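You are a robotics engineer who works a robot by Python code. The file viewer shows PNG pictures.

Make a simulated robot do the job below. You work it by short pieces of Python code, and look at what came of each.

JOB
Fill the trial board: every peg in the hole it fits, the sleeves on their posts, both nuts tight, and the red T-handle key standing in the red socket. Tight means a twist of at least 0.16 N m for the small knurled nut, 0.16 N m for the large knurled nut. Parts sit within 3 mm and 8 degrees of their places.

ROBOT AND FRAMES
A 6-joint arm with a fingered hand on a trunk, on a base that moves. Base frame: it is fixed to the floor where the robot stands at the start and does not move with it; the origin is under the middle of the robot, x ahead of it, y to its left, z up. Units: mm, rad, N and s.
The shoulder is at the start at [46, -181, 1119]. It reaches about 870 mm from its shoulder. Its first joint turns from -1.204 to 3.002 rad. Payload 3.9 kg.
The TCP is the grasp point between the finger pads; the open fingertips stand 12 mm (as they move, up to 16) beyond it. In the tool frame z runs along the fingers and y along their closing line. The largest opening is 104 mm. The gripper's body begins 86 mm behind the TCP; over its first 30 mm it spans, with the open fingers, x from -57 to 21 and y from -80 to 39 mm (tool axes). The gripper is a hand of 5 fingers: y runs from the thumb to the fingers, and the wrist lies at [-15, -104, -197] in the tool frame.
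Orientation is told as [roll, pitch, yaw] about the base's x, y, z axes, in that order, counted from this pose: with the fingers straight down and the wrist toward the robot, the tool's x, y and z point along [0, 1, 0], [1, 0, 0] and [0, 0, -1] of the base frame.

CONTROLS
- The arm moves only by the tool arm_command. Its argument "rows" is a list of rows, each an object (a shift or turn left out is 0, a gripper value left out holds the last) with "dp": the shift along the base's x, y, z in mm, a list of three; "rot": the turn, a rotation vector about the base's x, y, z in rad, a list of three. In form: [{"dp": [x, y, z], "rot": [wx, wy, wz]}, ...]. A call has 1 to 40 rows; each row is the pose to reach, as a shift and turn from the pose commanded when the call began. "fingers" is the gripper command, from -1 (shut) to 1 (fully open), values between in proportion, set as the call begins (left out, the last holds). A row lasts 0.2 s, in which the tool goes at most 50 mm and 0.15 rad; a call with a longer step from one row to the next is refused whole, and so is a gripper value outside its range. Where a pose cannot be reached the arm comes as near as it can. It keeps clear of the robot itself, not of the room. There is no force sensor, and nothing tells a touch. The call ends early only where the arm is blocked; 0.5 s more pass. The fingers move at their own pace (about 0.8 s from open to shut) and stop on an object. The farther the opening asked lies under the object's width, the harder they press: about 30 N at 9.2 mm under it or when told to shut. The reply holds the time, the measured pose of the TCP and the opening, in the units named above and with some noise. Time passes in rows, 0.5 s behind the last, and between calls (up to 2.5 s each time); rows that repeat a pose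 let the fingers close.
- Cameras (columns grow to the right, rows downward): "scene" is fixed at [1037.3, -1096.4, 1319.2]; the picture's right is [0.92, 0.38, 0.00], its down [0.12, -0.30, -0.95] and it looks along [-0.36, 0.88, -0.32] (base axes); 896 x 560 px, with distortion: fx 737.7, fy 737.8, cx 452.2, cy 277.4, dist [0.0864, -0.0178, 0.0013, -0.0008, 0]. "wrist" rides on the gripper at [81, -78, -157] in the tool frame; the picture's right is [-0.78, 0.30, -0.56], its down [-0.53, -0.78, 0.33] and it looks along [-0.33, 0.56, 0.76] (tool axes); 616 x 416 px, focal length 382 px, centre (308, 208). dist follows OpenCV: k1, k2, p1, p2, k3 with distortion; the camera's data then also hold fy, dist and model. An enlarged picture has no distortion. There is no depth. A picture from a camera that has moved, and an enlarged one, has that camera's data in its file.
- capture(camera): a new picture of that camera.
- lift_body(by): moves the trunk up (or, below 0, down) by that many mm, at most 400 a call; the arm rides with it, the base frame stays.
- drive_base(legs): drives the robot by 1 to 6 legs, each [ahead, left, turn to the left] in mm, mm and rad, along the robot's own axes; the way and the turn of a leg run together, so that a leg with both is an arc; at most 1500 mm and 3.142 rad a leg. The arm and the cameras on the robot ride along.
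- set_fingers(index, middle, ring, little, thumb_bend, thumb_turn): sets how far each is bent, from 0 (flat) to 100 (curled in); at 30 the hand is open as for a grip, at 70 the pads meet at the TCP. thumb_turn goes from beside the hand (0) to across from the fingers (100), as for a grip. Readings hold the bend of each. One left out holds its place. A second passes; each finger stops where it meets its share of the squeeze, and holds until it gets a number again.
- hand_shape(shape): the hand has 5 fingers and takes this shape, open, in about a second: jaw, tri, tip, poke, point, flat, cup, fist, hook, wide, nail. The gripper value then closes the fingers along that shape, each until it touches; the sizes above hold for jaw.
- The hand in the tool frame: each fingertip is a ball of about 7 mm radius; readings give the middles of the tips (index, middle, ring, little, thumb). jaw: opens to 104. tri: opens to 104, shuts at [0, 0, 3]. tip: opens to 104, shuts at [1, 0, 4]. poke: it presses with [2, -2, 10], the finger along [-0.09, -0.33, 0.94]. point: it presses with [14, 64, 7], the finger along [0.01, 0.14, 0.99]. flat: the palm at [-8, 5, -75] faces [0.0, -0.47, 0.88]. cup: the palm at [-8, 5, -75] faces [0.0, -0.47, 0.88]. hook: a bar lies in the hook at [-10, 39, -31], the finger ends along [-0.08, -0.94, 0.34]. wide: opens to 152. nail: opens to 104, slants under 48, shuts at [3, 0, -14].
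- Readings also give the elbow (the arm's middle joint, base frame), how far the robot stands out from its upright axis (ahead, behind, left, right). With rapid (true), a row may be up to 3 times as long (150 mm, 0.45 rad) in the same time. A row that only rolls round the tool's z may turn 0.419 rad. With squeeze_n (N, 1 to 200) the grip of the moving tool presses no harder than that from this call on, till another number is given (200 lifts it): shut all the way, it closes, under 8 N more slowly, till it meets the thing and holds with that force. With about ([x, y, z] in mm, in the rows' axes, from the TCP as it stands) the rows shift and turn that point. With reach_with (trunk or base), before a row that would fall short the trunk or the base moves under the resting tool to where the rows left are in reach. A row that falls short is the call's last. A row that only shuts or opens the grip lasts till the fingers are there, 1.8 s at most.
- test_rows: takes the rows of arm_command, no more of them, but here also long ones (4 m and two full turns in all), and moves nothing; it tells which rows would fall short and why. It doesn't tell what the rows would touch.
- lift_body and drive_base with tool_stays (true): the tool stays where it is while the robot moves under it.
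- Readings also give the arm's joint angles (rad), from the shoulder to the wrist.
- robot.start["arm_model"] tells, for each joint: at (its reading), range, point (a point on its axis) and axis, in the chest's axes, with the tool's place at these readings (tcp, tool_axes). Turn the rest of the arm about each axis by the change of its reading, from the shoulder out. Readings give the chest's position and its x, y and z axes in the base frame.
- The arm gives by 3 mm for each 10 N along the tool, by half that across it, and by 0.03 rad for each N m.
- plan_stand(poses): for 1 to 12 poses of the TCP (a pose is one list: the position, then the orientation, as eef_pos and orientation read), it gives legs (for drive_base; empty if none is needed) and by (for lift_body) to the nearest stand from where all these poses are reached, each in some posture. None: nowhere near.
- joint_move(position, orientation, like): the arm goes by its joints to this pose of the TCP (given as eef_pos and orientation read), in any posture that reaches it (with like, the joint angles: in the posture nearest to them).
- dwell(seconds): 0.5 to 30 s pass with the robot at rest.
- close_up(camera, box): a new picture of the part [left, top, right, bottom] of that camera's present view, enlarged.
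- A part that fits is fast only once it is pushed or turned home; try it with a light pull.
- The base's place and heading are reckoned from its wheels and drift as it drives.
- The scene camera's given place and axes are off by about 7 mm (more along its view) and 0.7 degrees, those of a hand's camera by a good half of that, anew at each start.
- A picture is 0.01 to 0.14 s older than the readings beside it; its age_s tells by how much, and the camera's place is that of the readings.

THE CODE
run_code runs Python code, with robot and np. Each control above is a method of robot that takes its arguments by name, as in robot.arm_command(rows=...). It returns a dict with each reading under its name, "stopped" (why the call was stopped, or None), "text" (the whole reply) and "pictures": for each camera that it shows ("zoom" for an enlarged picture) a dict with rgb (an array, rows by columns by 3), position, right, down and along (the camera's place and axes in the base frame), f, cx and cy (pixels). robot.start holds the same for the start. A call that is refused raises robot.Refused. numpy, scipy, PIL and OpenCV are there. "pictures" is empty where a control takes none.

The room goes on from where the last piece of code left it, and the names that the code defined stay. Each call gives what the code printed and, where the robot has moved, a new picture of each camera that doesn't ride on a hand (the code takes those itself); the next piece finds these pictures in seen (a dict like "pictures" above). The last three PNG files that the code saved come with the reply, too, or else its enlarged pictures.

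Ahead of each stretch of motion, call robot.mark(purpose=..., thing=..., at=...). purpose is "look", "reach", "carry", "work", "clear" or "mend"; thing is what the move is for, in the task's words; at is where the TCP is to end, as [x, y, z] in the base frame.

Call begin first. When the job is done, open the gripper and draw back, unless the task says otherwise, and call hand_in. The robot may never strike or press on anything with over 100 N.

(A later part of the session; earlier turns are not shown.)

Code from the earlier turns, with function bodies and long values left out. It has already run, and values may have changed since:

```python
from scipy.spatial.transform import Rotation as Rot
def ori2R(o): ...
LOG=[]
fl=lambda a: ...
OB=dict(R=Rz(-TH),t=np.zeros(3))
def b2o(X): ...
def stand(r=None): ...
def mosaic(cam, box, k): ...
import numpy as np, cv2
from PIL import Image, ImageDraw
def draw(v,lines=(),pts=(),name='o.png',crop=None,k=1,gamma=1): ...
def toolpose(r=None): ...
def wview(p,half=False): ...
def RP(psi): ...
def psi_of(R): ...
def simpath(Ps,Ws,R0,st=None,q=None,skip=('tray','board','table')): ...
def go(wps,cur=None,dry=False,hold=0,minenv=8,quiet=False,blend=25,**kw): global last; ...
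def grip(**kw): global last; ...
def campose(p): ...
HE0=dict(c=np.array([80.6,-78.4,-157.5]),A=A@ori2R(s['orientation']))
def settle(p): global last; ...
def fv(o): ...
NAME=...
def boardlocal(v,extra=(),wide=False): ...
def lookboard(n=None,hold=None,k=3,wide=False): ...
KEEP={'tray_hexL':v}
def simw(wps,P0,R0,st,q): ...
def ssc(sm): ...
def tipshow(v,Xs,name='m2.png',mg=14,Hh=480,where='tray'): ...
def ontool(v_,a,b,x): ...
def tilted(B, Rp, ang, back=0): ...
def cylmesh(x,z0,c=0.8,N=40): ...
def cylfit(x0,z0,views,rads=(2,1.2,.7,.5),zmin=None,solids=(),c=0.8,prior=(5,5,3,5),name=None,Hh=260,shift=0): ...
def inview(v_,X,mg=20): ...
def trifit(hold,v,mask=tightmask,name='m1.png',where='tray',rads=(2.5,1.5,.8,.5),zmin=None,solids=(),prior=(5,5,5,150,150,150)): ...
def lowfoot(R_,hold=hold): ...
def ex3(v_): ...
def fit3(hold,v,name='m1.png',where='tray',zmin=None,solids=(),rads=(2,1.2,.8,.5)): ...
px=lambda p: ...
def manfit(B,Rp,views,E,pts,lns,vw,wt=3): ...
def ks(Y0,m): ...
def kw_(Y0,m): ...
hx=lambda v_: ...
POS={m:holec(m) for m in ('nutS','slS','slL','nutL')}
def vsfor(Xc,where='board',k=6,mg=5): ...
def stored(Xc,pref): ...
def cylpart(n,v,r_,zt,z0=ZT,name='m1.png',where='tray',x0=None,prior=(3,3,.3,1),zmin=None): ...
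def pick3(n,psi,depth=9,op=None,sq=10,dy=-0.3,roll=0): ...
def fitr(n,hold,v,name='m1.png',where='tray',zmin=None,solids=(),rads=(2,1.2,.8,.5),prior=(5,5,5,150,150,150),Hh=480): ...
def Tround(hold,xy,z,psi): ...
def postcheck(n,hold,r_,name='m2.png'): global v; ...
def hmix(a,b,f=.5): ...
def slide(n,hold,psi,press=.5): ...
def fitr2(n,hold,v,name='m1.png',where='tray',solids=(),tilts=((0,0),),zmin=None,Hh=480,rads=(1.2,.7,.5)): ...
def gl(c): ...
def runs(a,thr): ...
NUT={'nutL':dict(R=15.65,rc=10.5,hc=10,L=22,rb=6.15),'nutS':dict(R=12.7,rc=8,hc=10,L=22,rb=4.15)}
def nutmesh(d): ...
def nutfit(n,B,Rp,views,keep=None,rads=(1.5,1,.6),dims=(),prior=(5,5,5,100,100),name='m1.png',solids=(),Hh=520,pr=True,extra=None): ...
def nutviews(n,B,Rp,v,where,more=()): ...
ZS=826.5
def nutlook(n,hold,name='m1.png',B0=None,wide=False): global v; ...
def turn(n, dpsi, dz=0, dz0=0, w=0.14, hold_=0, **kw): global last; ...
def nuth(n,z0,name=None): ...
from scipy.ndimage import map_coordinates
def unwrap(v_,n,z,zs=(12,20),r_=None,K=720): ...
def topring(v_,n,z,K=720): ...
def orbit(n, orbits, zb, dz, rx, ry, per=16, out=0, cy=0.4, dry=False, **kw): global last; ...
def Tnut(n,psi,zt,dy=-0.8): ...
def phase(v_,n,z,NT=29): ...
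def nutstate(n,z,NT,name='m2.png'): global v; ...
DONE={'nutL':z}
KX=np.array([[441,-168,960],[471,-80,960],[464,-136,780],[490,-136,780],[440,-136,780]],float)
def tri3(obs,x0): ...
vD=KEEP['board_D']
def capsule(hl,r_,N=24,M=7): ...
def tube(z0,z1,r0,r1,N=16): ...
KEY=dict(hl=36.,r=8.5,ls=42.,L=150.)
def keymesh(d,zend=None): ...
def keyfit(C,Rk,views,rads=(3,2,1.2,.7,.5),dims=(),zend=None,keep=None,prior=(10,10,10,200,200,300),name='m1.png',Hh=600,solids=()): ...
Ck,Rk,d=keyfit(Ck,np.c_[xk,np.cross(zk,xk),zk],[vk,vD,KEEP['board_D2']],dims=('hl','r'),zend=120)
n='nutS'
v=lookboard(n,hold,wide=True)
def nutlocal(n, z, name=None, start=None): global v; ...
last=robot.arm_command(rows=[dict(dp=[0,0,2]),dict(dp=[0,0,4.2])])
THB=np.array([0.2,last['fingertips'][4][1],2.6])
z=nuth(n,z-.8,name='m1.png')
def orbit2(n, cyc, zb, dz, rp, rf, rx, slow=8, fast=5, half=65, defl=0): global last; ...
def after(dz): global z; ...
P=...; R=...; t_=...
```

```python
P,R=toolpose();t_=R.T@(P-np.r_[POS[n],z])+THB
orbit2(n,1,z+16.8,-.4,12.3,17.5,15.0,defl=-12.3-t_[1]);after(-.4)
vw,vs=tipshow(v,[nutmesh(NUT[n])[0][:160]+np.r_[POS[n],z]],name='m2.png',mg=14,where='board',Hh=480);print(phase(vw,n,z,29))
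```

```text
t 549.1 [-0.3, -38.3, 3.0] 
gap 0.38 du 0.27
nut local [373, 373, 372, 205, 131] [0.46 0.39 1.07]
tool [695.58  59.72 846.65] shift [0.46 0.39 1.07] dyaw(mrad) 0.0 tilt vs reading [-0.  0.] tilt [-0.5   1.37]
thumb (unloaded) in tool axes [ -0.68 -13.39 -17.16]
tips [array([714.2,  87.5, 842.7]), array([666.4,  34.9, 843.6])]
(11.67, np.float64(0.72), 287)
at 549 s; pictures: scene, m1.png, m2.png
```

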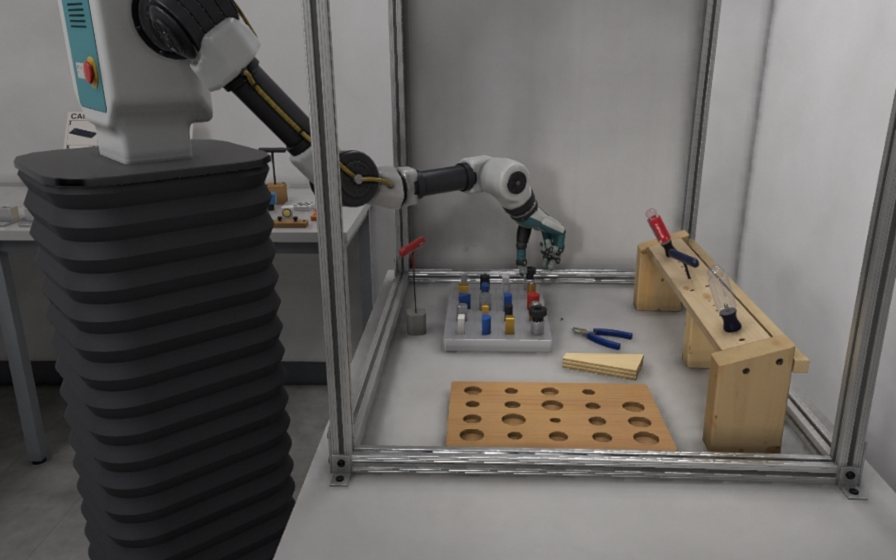

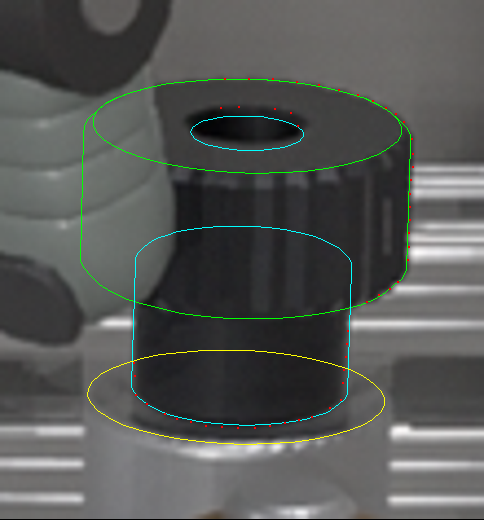

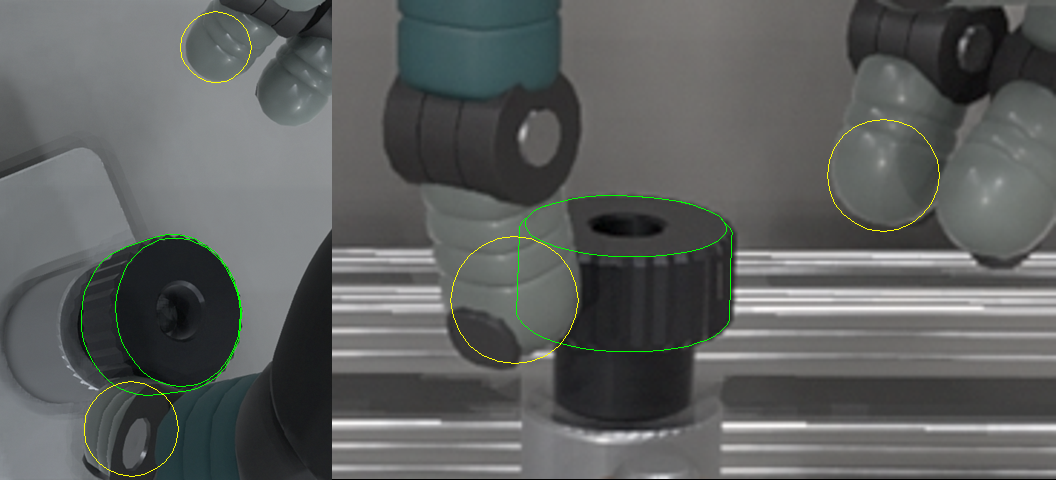

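```python
zt=z+NUT[n]['L']-5.6;T=Tnut(n,80,zt);robot.mark(purpose='reach',thing=NAME[n],at=fl(b2o(T[0])))
P,R=toolpose();df=R@[0,1.2,0]
Tm=Tnut(n,52,zt+1);go([(Tm[0]-df,Tm[1]),(T[0]-df,T[1])],blend=4)
v=lookboard();nutlocal(n,z);P,R=toolpose();print('axis in tool',R.T@(np.r_[POS[n],zt]-P),psi_of(R))
vwA,vsA=tipshow(v,[nutmesh(NUT[n])[0][:160]+np.r_[POS[n],z]],name='m2.png',mg=14,where='board',Hh=480);print(phase(vwA,n,z,29))
```

```text
8 rows {'err': np.float64(0.0), 'env': 29, 'near': {'keyh': (29, 2), 'keys': (34, 2)}, 'bellows': 34, 'smin': 50, 'lim': np.float64(0.58), 'q': array([ 0.7 ,  0.29,  0.  ,  0.84,  0.74, -1.15, -0.97])} every row is in reach
t 551.1 tool [680.64  49.1  847.52] psi 79.95 err [1.42 1.02 1.05] open 49.8
board fit n 356 med 0.44 in 0.81 score 124
scores [124, 124, 124, 124, 124, 123, 123, 122, 83, 52]
tool [681.16  50.   847.02] shift [ 0.52  0.73 -0.12] dyaw(mrad) 0.6 tilt vs reading [-4.17 -2.82] tilt [ 2.36 -3.15]
nut local [407, 405, 405, 280, 239] [ 0.38  0.18 -0.9 ]
tool [681.54  50.18 846.12] shift [ 0.38  0.18 -0.9 ] dyaw(mrad) 0.0 tilt vs reading [-0. -0.] tilt [-0.46  1.01]
axis in tool [ 0.94 -2.37  3.04] 79.85305959729669
tips [array([678. ,  83.4, 842.2]), array([675.5,  18. , 842.6])]
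(10.65, np.float64(0.65), 337)
at 551 s; pictures: scene, m2.png
```

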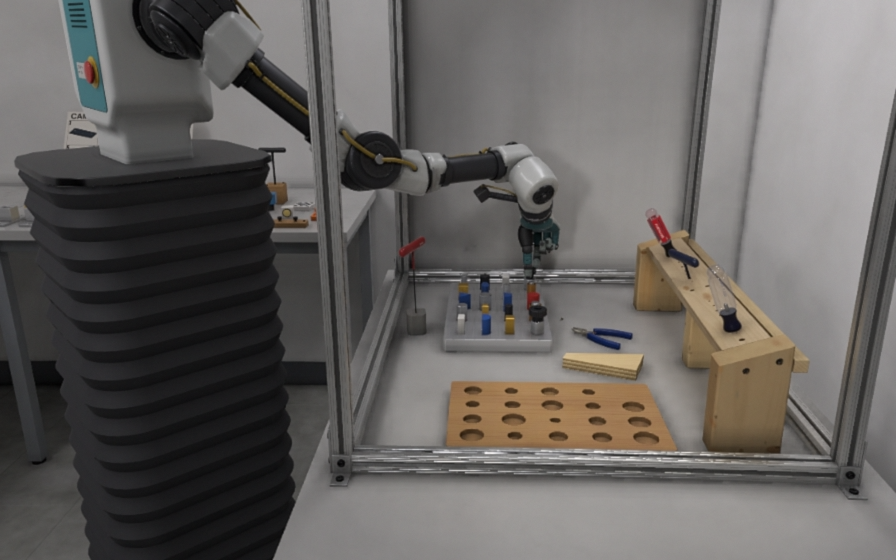

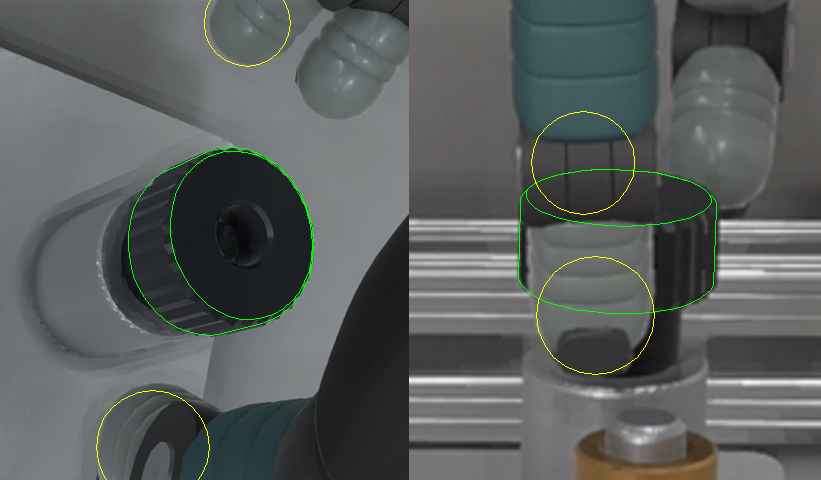

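```python
robot.mark(purpose='work',thing=NAME[n],at=fl(b2o(T[0])))
d_=fl((R@[1.2,-1.8,0])@OB['R']);last=robot.arm_command(rows=[dict(dp=d_)]*4,fingers=-1,squeeze_n=30);LOG.append(last);print(last['opening'],[last['fingertips'][i] for i in (0,1,4)])
def nutstate2(n,z,name='m2.png'):
    v=lookboard();yaw_ok=v.sc>90;z=nuth(n,z);v=nutlocal(n,z);P,R=toolpose();vw_,vs_=tipshow(v,[nutmesh(NUT[n])[0][:160]+np.r_[POS[n],z]],name=name,mg=14,where='board',Hh=480)
    Ro=ori2R(last['orientation']);print('psi',round(psi_of(R),2),'reading',round(psi_of(Ro),2),'axis in tool',R.T@(np.r_[POS[n],z+16.2]-P),'phase',phase(vw_,n,z,29));return z,P,R,Ro
zB,PB,RB,RoB=nutstate2(n,z,'m3.png')
turn(n,-55,dz=-.1);zC,PC,RC,RoC=nutstate2(n,z)
```

```text
22.2 [[9.3, 15.4, 3.8], [-9.4, 18.7, 4.4], [0.2, -19.9, 2.9]]
board fit n 388 med 0.46 in 0.81 score 133
scores [133, 133, 133, 133, 133, 132, 132, 129, 87, 40]
tool [679.79  48.12 847.1 ] shift [ 0.76 -0.59  1.37] dyaw(mrad) 0.1 tilt vs reading [-3.31 -1.91] tilt [ 1.16 -3.32]
gap 0.36 du 0.19
nut local [276, 276, 275, 176, 140] [ 0.37  0.12 -0.85]
tool [680.15  48.24 846.25] shift [ 0.37  0.12 -0.85] dyaw(mrad) 0.0 tilt vs reading [-0. -0.] tilt [-0.74 -0.01]
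tips [array([673.7,  65. , 842.5]), array([676.5,  28.7, 843.4])]
psi 79.94 reading 101.08 axis in tool [-0.09 -0.2   3.2 ] phase (11.71, np.float64(0.71), 232)
t 554.6 psi 25.4 err [2.2 0.5 2.8] open 13.5 [[6.1, 15.0, 4.9], [-11.5, 14.9, 2.7], [-1.1, -16.3, 2.5]] 
board fit n 178 med 0.59 in 0.55 score 66
scores [66, 65, 65, 65, 64, 61, 46, 42, 41, 19]
tool [679.24  48.28 846.66] shift [-2.34 -1.13 -1.78] dyaw(mrad) -0.1 tilt vs reading [0.63 1.45] tilt [2.03 4.39]
gap 0.5 du 0.17
nut local [246, 246, 246, 189, 95] [0.03 0.24 0.6 ]
tool [679.27  48.52 847.25] shift [0.03 0.24 0.6 ] dyaw(mrad) 0.0 tilt vs reading [-0.  0.] tilt [3.48 3.76]
tips [array([690.3,  60.5, 842.4]), array([665. ,  40.6, 844.7])]
psi 25.23 reading 46.37 axis in tool [-0.86  0.61  4.06] phase (5.37, np.float64(0.34), 249)
at 555 s; pictures: scene, m3.png, m2.png
```

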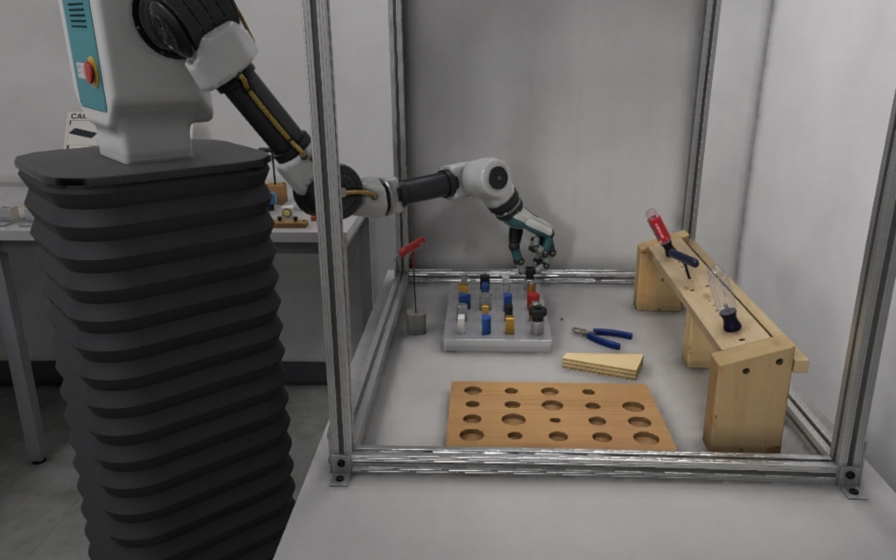

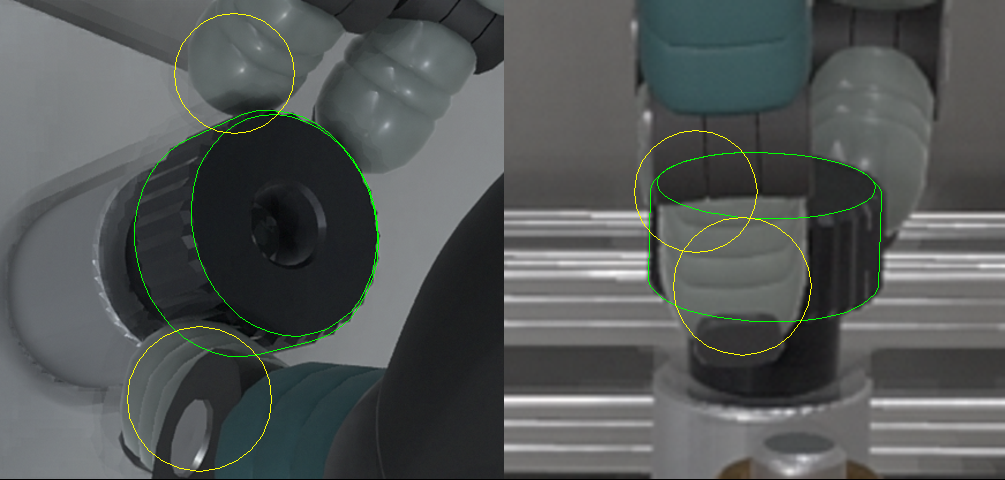

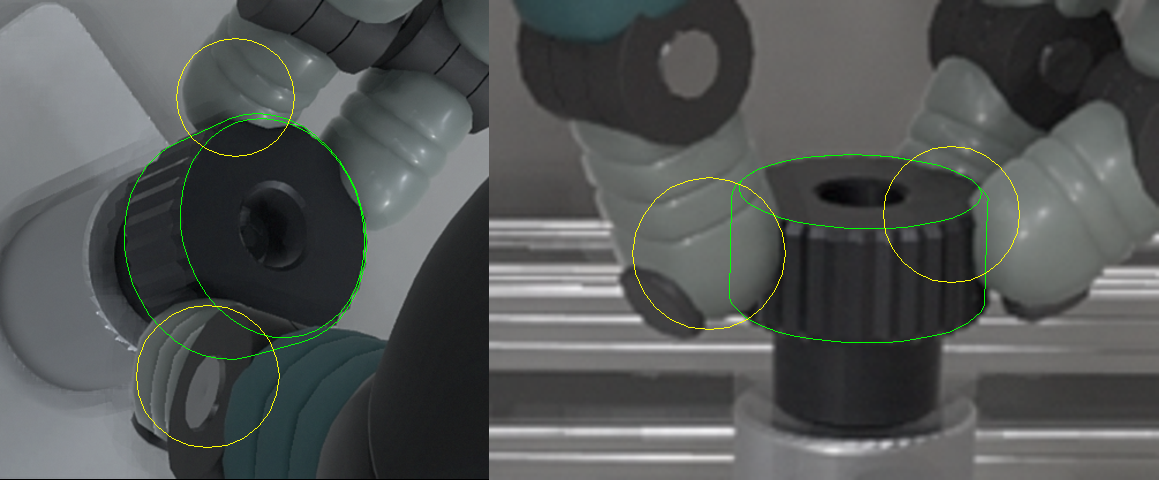

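```python
Xm=nutmesh(NUT[n])[0]+np.r_[POS[n],z];ims=[vsfor(Xm,mg=8) for i in range(4)]
vs=ims[0];av=np.mean([a.p['rgb'].astype(float) for a in ims],0);pp=vs.pr(Xm);lo=(pp.min(0)-15).astype(int);hi=(pp.max(0)+[15,35]).astype(int)
Image.fromarray((255*(av[lo[1]:hi[1],lo[0]:hi[0]]/255)**.55).astype(np.uint8)).resize(((hi[0]-lo[0])*7,(hi[1]-lo[1])*7),Image.BICUBIC).save('m1.png')
def prof(vs,n,rad,zs,img=None,ang=np.arange(-40,41,2)):
    c=np.arctan2(*(vs.C[:2]-POS[n])[::-1]);an=c+np.radians(ang);Y=np.stack([POS[n][0]+rad*np.cos(an)[None]+0*zs[:,None],POS[n][1]+rad*np.sin(an)[None]+0*zs[:,None],zs[:,None]+0*an[None]],-1)
    pp=vs.pr(Y.reshape(-1,3));im=(vs.p['rgb'].astype(float) if img is None else img).mean(-1);return map_coordinates(im,[pp[:,1],pp[:,0]],order=1).reshape(len(zs),-1).mean(1)
import PIL.ImageDraw as ID
zs=np.arange(-2,24,.1)+ZS
pS=prof(vs,n,8.4,zs,av);hS=prof(vs,n,12.6,zs,av)
XL_=nutmesh(NUT['nutL'])[0]+np.r_[POS['nutL'],827];vl=[vsfor(XL_,mg=8) for i in range(4)];avl=np.mean([a.p['rgb'].astype(float) for a in vl],0);pL=prof(vl[0],'nutL',10.4,zs,avl);hL=prof(vl[0],'nutL',15.6,zs,avl)
im=Image.new('RGB',(1300,600),'white');D_=ID.Draw(im)
for k in range(-2,24): D_.line([((k+2)*50,0),((k+2)*50,600)],fill='#ddd');D_.text(((k+2)*50+2,2),str(k),fill='black')
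for a,c_ in ((pS,'red'),(pL,'blue'),(hS,'orange'),(hL,'green')): D_.line([((z_-ZS+2)*50,600-y*4) for z_,y in zip(zs,a)],fill=c_)
im.save('m2.png')
pp=vl[0].pr(XL_);lo=(pp.min(0)-15).astype(int);hi=(pp.max(0)+[15,35]).astype(int)
Image.fromarray((255*(avl[lo[1]:hi[1],lo[0]:hi[0]]/255)**.55).astype(np.uint8)).resize(((hi[0]-lo[0])*5,(hi[1]-lo[1])*5),Image.BICUBIC).save('m3.png')
```

```text
at 555 s; pictures: m1.png, m2.png, m3.png
```

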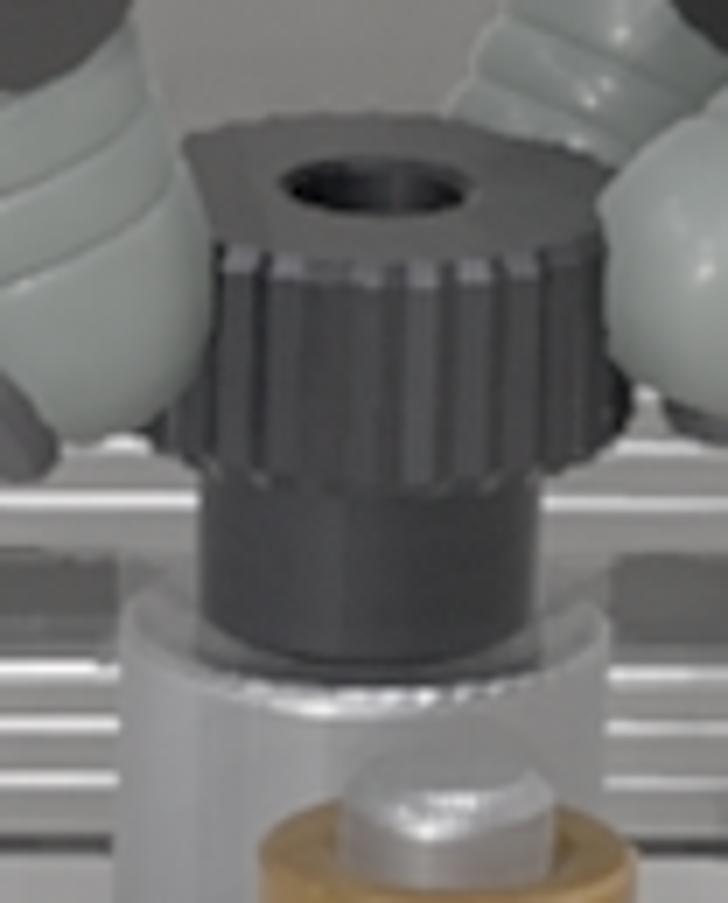

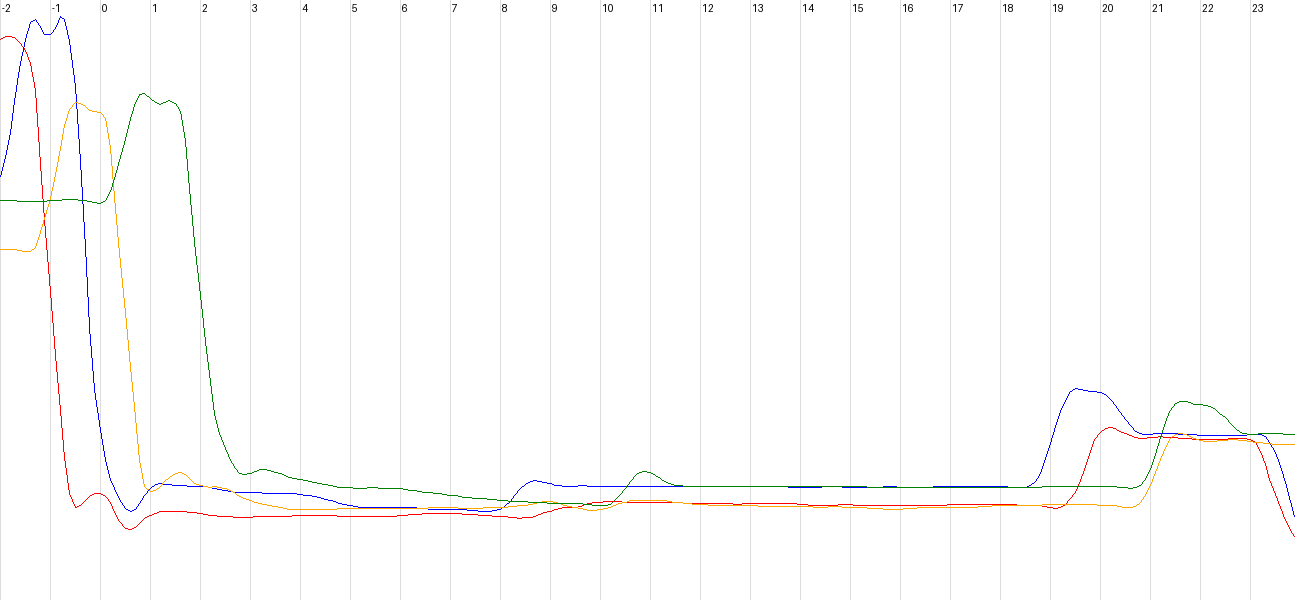

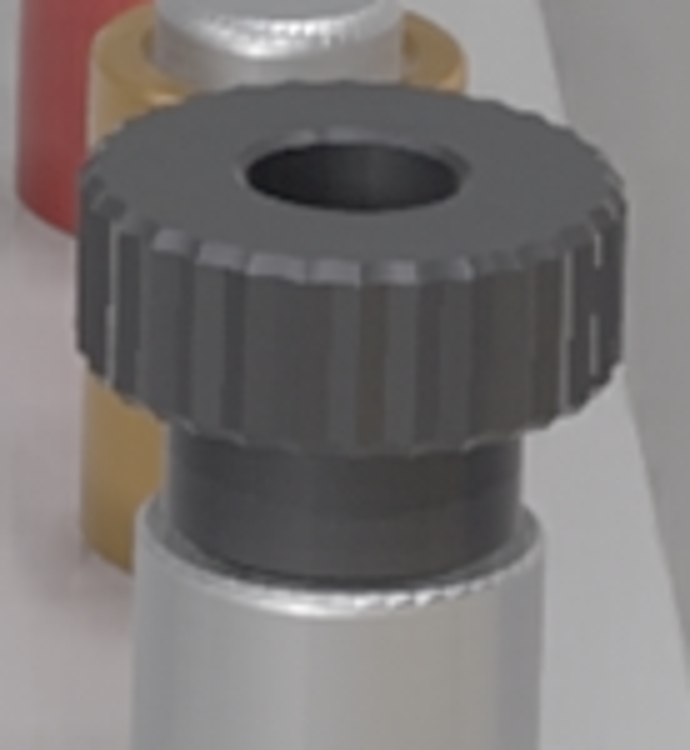

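```python
z=ZS+.3;zt=z+NUT[n]['L']-5.6;P,R=toolpose();T=Tnut(n,80,zt);robot.mark(purpose='work',thing=NAME[n],at=fl(b2o(T[0])))
turn(n,55,dz=-.5,hold_=1,fingers=fv(36))
zA,PA,RA,RoA=nutstate2(n,z,'m1.png')
grip(fingers=-1,squeeze_n=30)
zB,PB,RB,RoB=nutstate2(n,z,'m3.png')
turn(n,-50,dz=-.1);zC,PC,RC,RoC=nutstate2(n,z)
```

```text
t 557.6 psi 80.1 err [ 2.  -2.  -1.8] open 37.1 [[8.4, 24.8, 3.8], [-8.0, 25.4, 4.2], [-0.8, -26.4, 3.2]] 
board fit n 409 med 0.44 in 0.78 score 138
scores [139, 138, 138, 137, 137, 137, 135, 133, 84, 33]
tool [678.73  47.2  846.14] shift [0.85 1.09 0.26] dyaw(mrad) 2.2 tilt vs reading [-2.99 -2.35] tilt [ 2.47 -0.88]
gap 0.38 du 0.2
nut local [370, 271, 246, 221, 203] [ 0.45  0.26 -0.95]
tool [679.18  47.46 845.19] shift [ 0.45  0.26 -0.95] dyaw(mrad) 0.0 tilt vs reading [-0. -0.] tilt [0.13 2.11]
tips [array([675.1,  73.3, 841.4]), array([675.4,  21.3, 841.9])]
psi 80.14 reading 101.16 axis in tool [-0.91  0.72  2.11] phase (2.06, np.float64(0.63), 337)
t 558.9 open 19.4 [65.0, 63.0, 97.0, 98.0, 62.0, 100.0] [[8.6, 14.8, 4.2], [-9.0, 15.8, 3.5], [-0.1, -16.6, 1.7]] None
board fit n 409 med 0.48 in 0.77 score 135
scores [136, 136, 136, 135, 135, 135, 135, 133, 85, 23]
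tool [679.04  47.24 846.69] shift [-0.18  0.1   1.49] dyaw(mrad) -0.5 tilt vs reading [-3.16 -2.07] tilt [ 1.53 -1.48]
gap 0.27 du 0.29
nut local [242, 242, 242, 168, 114] [ 0.32  0.22 -0.87]
tool [679.36  47.46 845.83] shift [ 0.32  0.22 -0.87] dyaw(mrad) 0.0 tilt vs reading [-0. -0.] tilt [-0.54  1.68]
tips [array([673.4,  63.5, 841.7]), array([676.6,  31.1, 844.1])]
psi 80.04 reading 101.08 axis in tool [-0.73  0.7   2.86] phase (2.65, np.float64(0.54), 291)
t 561.0 psi 30.8 err [0.3 3.3 0. ] open 13.6 [[10.3, 9.0, 2.7], [-10.8, 17.0, 3.3], [11.2, -8.6, -0.5]] 
board fit n 198 med 0.35 in 0.63 score 87
scores [87, 87, 87, 86, 86, 80, 67, 62, 54, 51]
tool [676.82  49.38 846.6 ] shift [-1.37 -3.5   0.57] dyaw(mrad) -4.8 tilt vs reading [-0.87  1.74] tilt [-2.24  5.36]
gap 0.35 du 0.19
nut local [7, 7, 6, 5, 0] [-3.46  1.   -3.05]
tool [673.36  50.38 843.55] shift [-3.46  1.   -3.05] dyaw(mrad) 0.0 tilt vs reading [-0.  0.] tilt [-0.5   6.22]
tips [array([675.9,  63.8, 840.9]), array([660.3,  55.7, 844.1])]
psi 30.39 reading 51.71 axis in tool [-5.5   4.71  0.48] phase (3.8, np.float64(1.06), 4)
at 561 s; pictures: scene, m1.png, m3.png, m2.png
```

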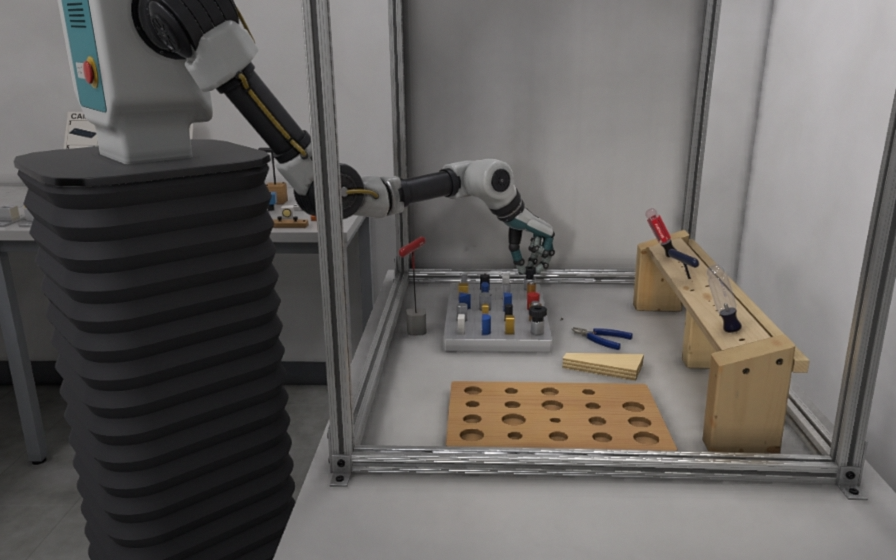

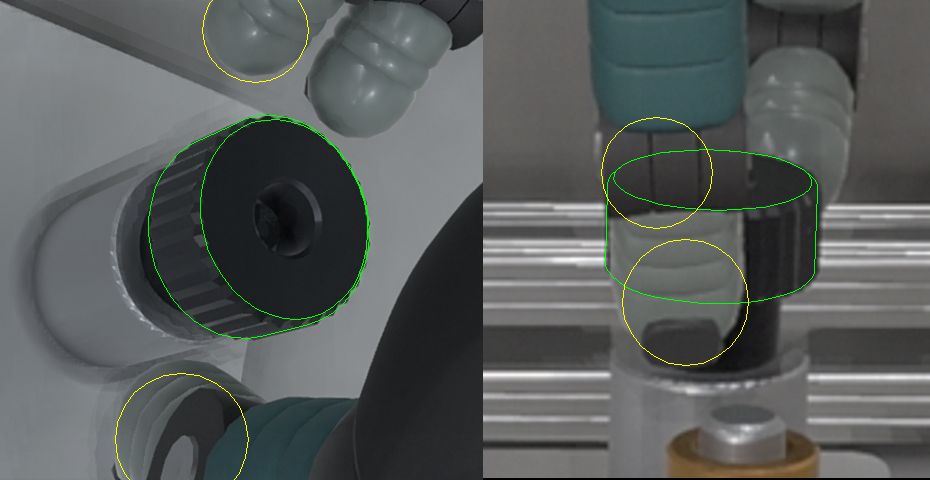

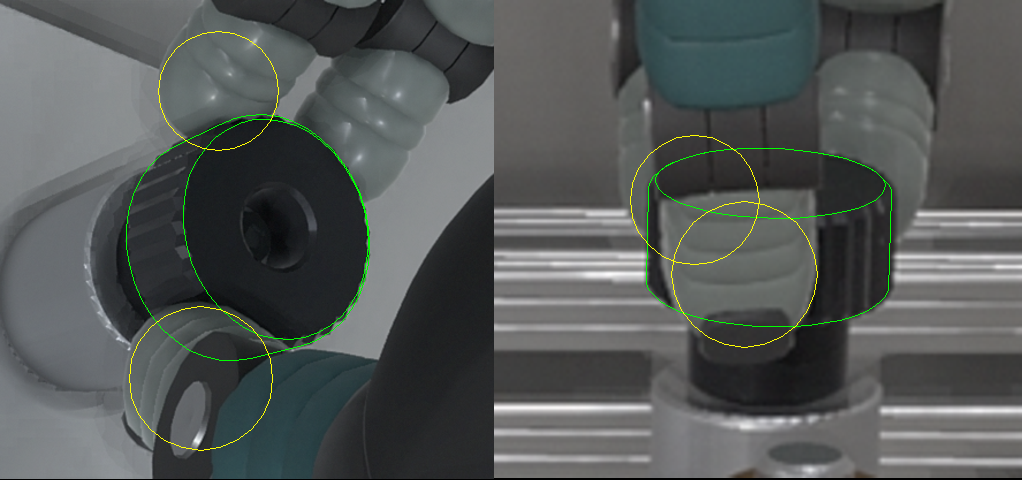

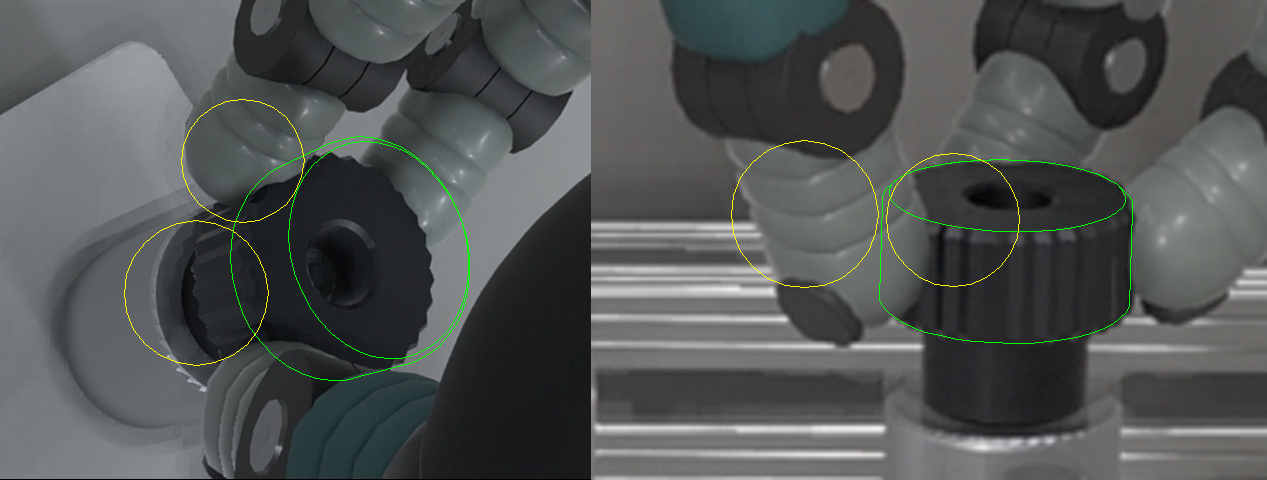

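```python
OB['t']=OB['t']-np.array([-3.46,1,-3.05])
def meanori(k=8):
    o=[]
    for i in range(k):
        p=robot.capture(camera='wrist');p=p['pictures']['wrist'];C,A=campose(p);o.append(Rot.from_matrix(A.T@HE0['A']))
    r_=Rot.concatenate(o);return r_.mean().as_matrix(),np.degrees((r_*r_.mean().inv()).as_rotvec().std(0))
Rl,sd=meanori();print(sd)
P1,R1=toolpose();robot.mark(purpose='clear',thing=NAME[n],at=fl(b2o(P1+[0,0,25])))
grip(fingers=fv(38));zD,PD,RD_,RoD=nutstate2(n,z);Ru,sd=meanori()
w_=Rot.from_matrix(Ru@Rl.T).as_rotvec();print('spring-back',np.degrees(w_),'torque',w_[2]/.03,PD-P1)
```

```text
[0. 0. 0.]
t 562.7 open 40.5 [56.0, 56.0, 96.0, 97.0, 53.0, 100.0] [[8.8, 26.8, 3.6], [-8.6, 25.5, 4.9], [0.0, -27.7, 3.1]] None
board fit n 194 med 0.36 in 0.64 score 85
scores [86, 86, 85, 84, 75, 62, 62, 59, 58, 44]
tool [678.78  48.15 846.48] shift [0.54 1.83 0.33] dyaw(mrad) -1.2 tilt vs reading [-0.35  1.38] tilt [-2.48 -1.34]
gap 0.45 du 0.18
nut local [402, 402, 396, 279, 246] [ 0.43  0.16 -0.79]
tool [679.21  48.31 845.7 ] shift [ 0.43  0.16 -0.79] dyaw(mrad) 0.0 tilt vs reading [-0.  0.] tilt [-1.1  -0.99]
tips [array([698.1,  69.3, 842.1]), array([655.2,  34.5, 842.6])]
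psi 29.79 reading 51.18 axis in tool [-0.74  0.72  2.55] phase (9.39, np.float64(0.66), 337)
spring-back [-0.4  -0.12 -0.53] torque -0.30983082073188767 [ 2.39 -1.07 -0.9 ]
at 563 s; pictures: scene, m2.png
```

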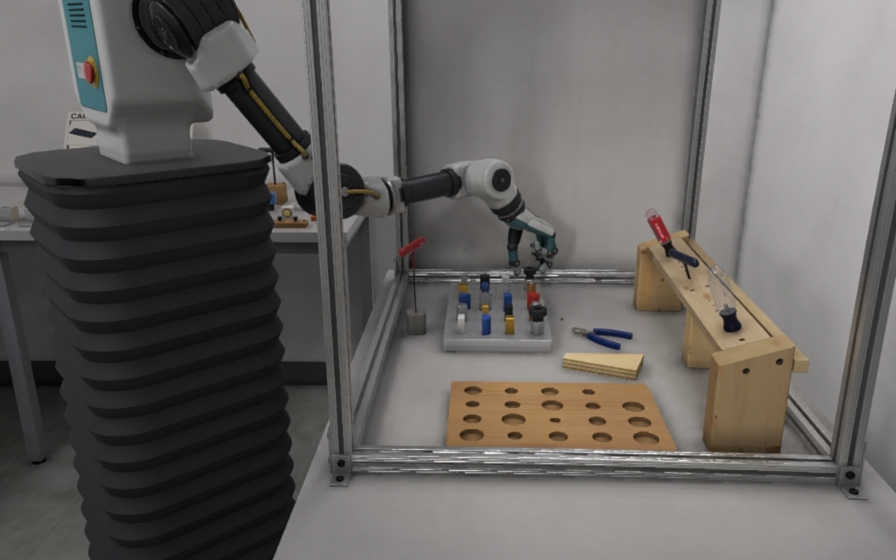

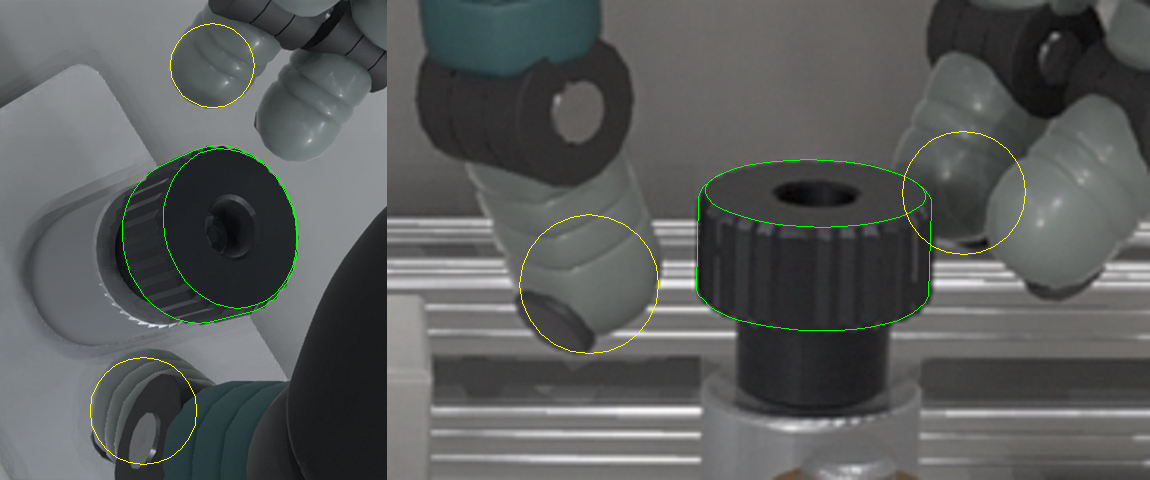

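```python
import glob,os
fs=sorted(glob.glob('*_zoom.png'),key=lambda f:int(f.split('_')[0]));print(len(fs),fs[-3:],os.getcwd())
sz=[(f,Image.open(f).size) for f in fs[-110:]];print([f for f,s_ in sz if s_[0]>700]);print(Image.open(fs[-1]).info.keys())
```

```text
0 [] /workdir/runs/start0
[]
Traceback (most recent call last):
  File "code317", line 3, in <module>
    sz=[(f,Image.open(f).size) for f in fs[-110:]];print([f for f,s_ in sz if s_[0]>700]);print(Image.open(fs[-1]).info.keys())
                                                                                                           ~~^^^^
IndexError: list index out of range
at 563 s; pictures: none, as the robot has not moved
```

```python
z=ZS+.35;robot.mark(purpose='work',thing=NAME[n],at=fl(b2o(PD)))
def scph(n,z):
    Xm=nutmesh(NUT[n])[0]+np.r_[POS[n],z];ims=[vsfor(Xm,mg=8) for i in range(3)];vs=ims[0];vs.p['rgb']=np.mean([a.p['rgb'].astype(float) for a in ims],0);return unwrap(vs,n,z,zs=(12,21.5))[:,440:680]
U0=scph(n,z);grip(fingers=-1,squeeze_n=30);turn(n,-19)
Rl,_=meanori(1);U1=scph(n,z);print('wind-up',np.degrees(Rot.from_matrix(Rl@Ru.T).as_rotvec()))
robot.mark(purpose='clear',thing=NAME[n],at=fl(b2o(PD+[0,0,25])))
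grip(fingers=fv(38));Ru2,_=meanori(1);U2=scph(n,z);w_=Rot.from_matrix(Ru2@Rl.T).as_rotvec();print('spring-back',np.degrees(w_),'torque',w_[2]/.03)
zE,PE,RE,RoE=nutstate2(n,z)
Image.fromarray(np.clip(np.vstack([U0,U1,U2])*4,0,255).astype(np.uint8)).resize((1200,450)).save('m1.png')
```

```text
t 564.6 open 19.7 [65.0, 64.0, 98.0, 100.0, 61.0, 100.0] [[8.9, 14.2, 3.5], [-9.1, 15.9, 2.8], [0.6, -16.2, 1.8]] None
t 565.8 psi 10.9 err [-1.   0.9 -0.3] open 16.8 [[10.4, 12.2, 2.5], [-10.1, 16.0, 4.3], [-4.7, -16.1, 2.0]] 
wind-up [  0.27  -0.02 -18.9 ]
t 567.1 open 38.8 [55.0, 55.0, 96.0, 97.0, 55.0, 100.0] [[8.7, 26.8, 4.0], [-8.9, 26.8, 3.6], [-0.1, -26.5, 3.1]] None
spring-back [-0.36 -0.09 -0.31] torque -0.18199231920135223
board fit n 153 med 0.42 in 0.59 score 50
scores [53, 52, 51, 50, 50, 48, 43, 41, 35, 28]
tool [678.79  47.06 845.16] shift [-1.1   0.06 -1.08] dyaw(mrad) -0.9 tilt vs reading [0.26 1.76] tilt [-1.23 -3.02]
gap 0.38 du 0.19
nut local [397, 397, 241, 210, 194] [0.06 0.44 0.63]
tool [678.85  47.5  845.79] shift [0.06 0.44 0.63] dyaw(mrad) 0.0 tilt vs reading [-0.  0.] tilt [ 0.52 -3.28]
tips [array([703.6,  60.9, 841.8]), array([652.8,  42.6, 842.7])]
psi 10.52 reading 31.97 axis in tool [0.27 1.42 2.71] phase (9.98, np.float64(0.62), 337)
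at 567 s; pictures: scene, m2.png, m1.png
```

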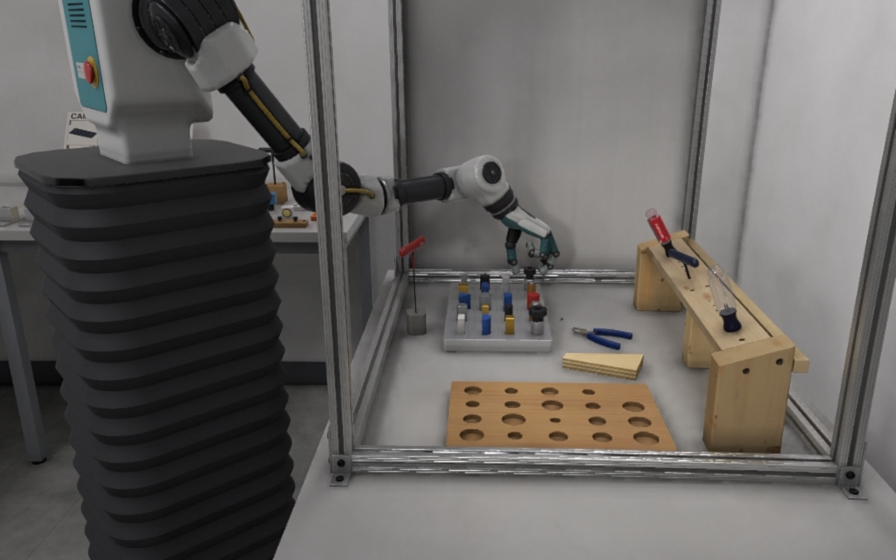

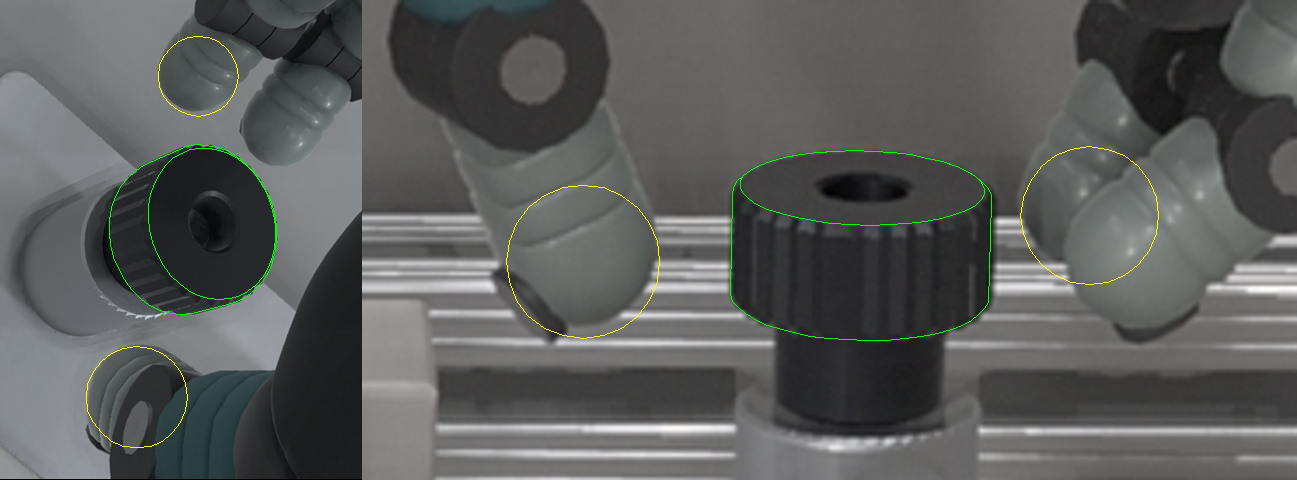

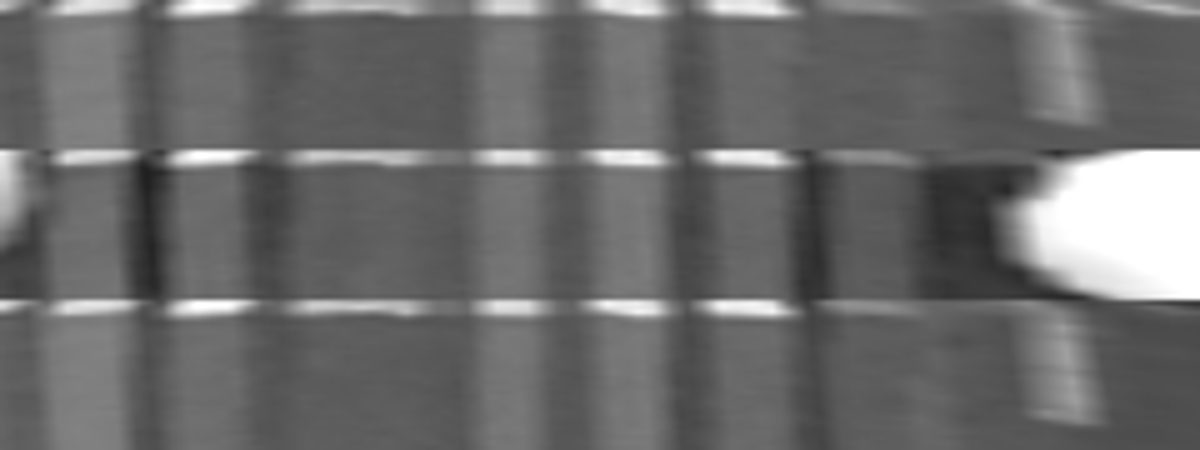

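```python
DONE['nutS']=zE;vk=vsfor(KX,'board',5,15)
Ck2,Rk2,_=keyfit(Ck,Rk,[vk,vD,KEEP['board_D2']],rads=(1.2,.7,.5),zend=120,name=None);Ck3,Rk3,_=keyfit(Ck,Rk,[vk],rads=(1.2,.7,.5),zend=120,prior=(3,.3,3,5,100,100),name='m1.png')
P,R=toolpose();q0=np.array(last['joint angles']);s0=stand();print(s0)
def Tkey(C,Rk,flip=True,dz=0):
    # tool z down the shaft, tool x along the handle
    z_=-Rk[:,2];x_=-Rk[:,0] if flip else Rk[:,0];R_=np.c_[x_,np.cross(z_,x_),z_];return C-R_@[0,-0.5,3.4+dz],R_
Pk,Rg=Tkey(Ck2,Rk2);print(Pk,psi_of(Rg));up=Rk2[:,2]
for mid in ([600,-20,985],[620,-40,1000],[570,-80,1000],[640,-60,960]):
    wps=[(P+[0,0,35],R),(np.array(mid,float),RP(70)),(Pk+up*45,Rg),(Pk,Rg)];a=simw(wps,P,R,s0,q0);print(mid,round(ssc(a)),a)
for p2 in (100,90,75,60):
    b=simw([(Pk+up*70,Rg),(np.r_[POS['sock'],1018],RP(p2)),(np.r_[POS['sock'],960],RP(p2))],Pk,Rg,s0,a['q']);print(p2,round(ssc(b)),b)
```

```text
key [ 456.04 -136.44  946.34] axis [-29.06 -29.45] hd 67.7 {} n [192, 211, 231] med [0.38, 0.47, 0.54] sd [0.04 0.03 0.01 0.45 0.55 1.54]
key [ 456.69 -136.44  946.83] axis [-21.5  -31.14] hd 68.0 {} n [202] med [0.39] sd [0.05 0.3  0.1  1.86 0.67 2.03]
[  24.75 -110.82   41.87]
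[ 455.48 -136.35  949.73] 157.63559244917002
[600, -20, 985] 20 {'err': np.float64(0.0), 'env': 20, 'near': {'side': (20, 8), 'keyh': (40, 11)}, 'bellows': 10, 'smin': 49, 'lim': np.float64(0.16), 'q': array([ 0.02,  0.85,  0.  ,  2.02,  1.57, -1.85, -1.49]), 'n': 24}
[620, -40, 1000] 20 {'err': np.float64(0.0), 'env': 20, 'near': {'side': (20, 8), 'keyh': (40, 11)}, 'bellows': 10, 'smin': 49, 'lim': np.float64(0.16), 'q': array([ 0.02,  0.85,  0.  ,  2.02,  1.57, -1.85, -1.49]), 'n': 24}
[570, -80, 1000] 17 {'err': np.float64(0.0), 'env': 20, 'near': {'postR': (40, 0), 'side': (20, 8), 'keyh': (40, 11)}, 'bellows': 10, 'smin': 37, 'lim': np.float64(0.16), 'q': array([ 0.02,  0.85,  0.  ,  2.02,  1.57, -1.85, -1.49]), 'n': 24}
[640, -60, 960] 20 {'err': np.float64(0.0), 'env': 20, 'near': {'side': (20, 8), 'keyh': (36, 2)}, 'bellows': 10, 'smin': 49, 'lim': np.float64(0.16), 'q': array([ 0.02,  0.85,  0.  ,  2.02,  1.57, -1.85, -1.49]), 'n': 24}
100 26 {'err': np.float64(0.0), 'env': 56, 'near': {}, 'bellows': 122, 'smin': 46, 'lim': np.float64(0.18), 'q': array([ 0.61,  0.61,  0.  ,  1.21,  1.12, -1.62, -1.12]), 'n': 13}
90 25 {'err': np.float64(0.0), 'env': 54, 'near': {}, 'bellows': 121, 'smin': 45, 'lim': np.float64(0.17), 'q': array([ 0.52,  0.64,  0.  ,  1.34,  1.1 , -1.51, -0.91]), 'n': 15}
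75 24 {'err': np.float64(0.0), 'env': 55, 'near': {}, 'bellows': 119, 'smin': 44, 'lim': np.float64(0.17), 'q': array([ 0.41,  0.65,  0.  ,  1.48,  1.  , -1.38, -0.6 ]), 'n': 17}
60 24 {'err': np.float64(0.0), 'env': 56, 'near': {}, 'bellows': 112, 'smin': 44, 'lim': np.float64(0.18), 'q': array([ 0.34,  0.63,  0.  ,  1.59,  0.82, -1.3 , -0.29]), 'n': 18}
at 567 s; pictures: m1.png
```

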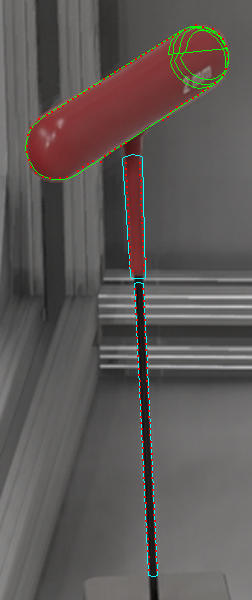

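```python
NAME['key']='red T-handle key';robot.mark(purpose='reach',thing=NAME['key'],at=fl(b2o(Pk)))
go([(P+[0,0,12],R,14),(P+[0,0,38],R),(np.array([610,-30,990.]),RP(70)),(Pk+up*42,Rg)])
v=wview(settle(mosaic('wrist',[0,0,590,400],3)));draw(v,[(v.pr(keymesh(KEY,128)[0][[0,-1]]@Rk2.T+Ck2),'lime')],[],name='m1.png',k=.8,gamma=.7)
C0v,A0v=v.C.copy(),v.A.copy();boardlocal(v,[],True);print(v.sc,v.C-C0v)
```

```text
23 rows {'err': np.float64(0.0), 'env': 20, 'near': {'side': (20, 8)}, 'bellows': 10, 'smin': 49, 'lim': np.float64(0.21), 'q': array([ 0.04,  0.98,  0.  ,  2.09,  1.71, -1.8 , -1.41])} every row is in reach
t 572.8 tool [ 455.26 -137.87  990.53] psi 157.66 err [ 1.   -0.28 -1.17] open 38.7
numpy/_core/fromnumeric.py:3860: RuntimeWarning: Mean of empty slice.
  return _methods._mean(a, axis=axis, dtype=dtype,
numpy/_core/_methods.py:144: RuntimeWarning: invalid value encountered in scalar divide
  ret = ret.dtype.type(ret / rcount)
code96:19: RuntimeWarning: Mean of empty slice.
  if pr: print('board fit n',len(r_),'med',np.median(np.abs(r_)).round(2),'in',(np.abs(r_)<1).mean().round(2),'score',round(v.sc))
board fit n 0 med nan in nan score 0
scores [0, 0, 0, 0, 0, 0, 0, 0, 0, 0, 0, 0, 0, 0, 0, 0]
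0.0 [0. 0. 0.]
at 573 s; pictures: scene, m1.png
```

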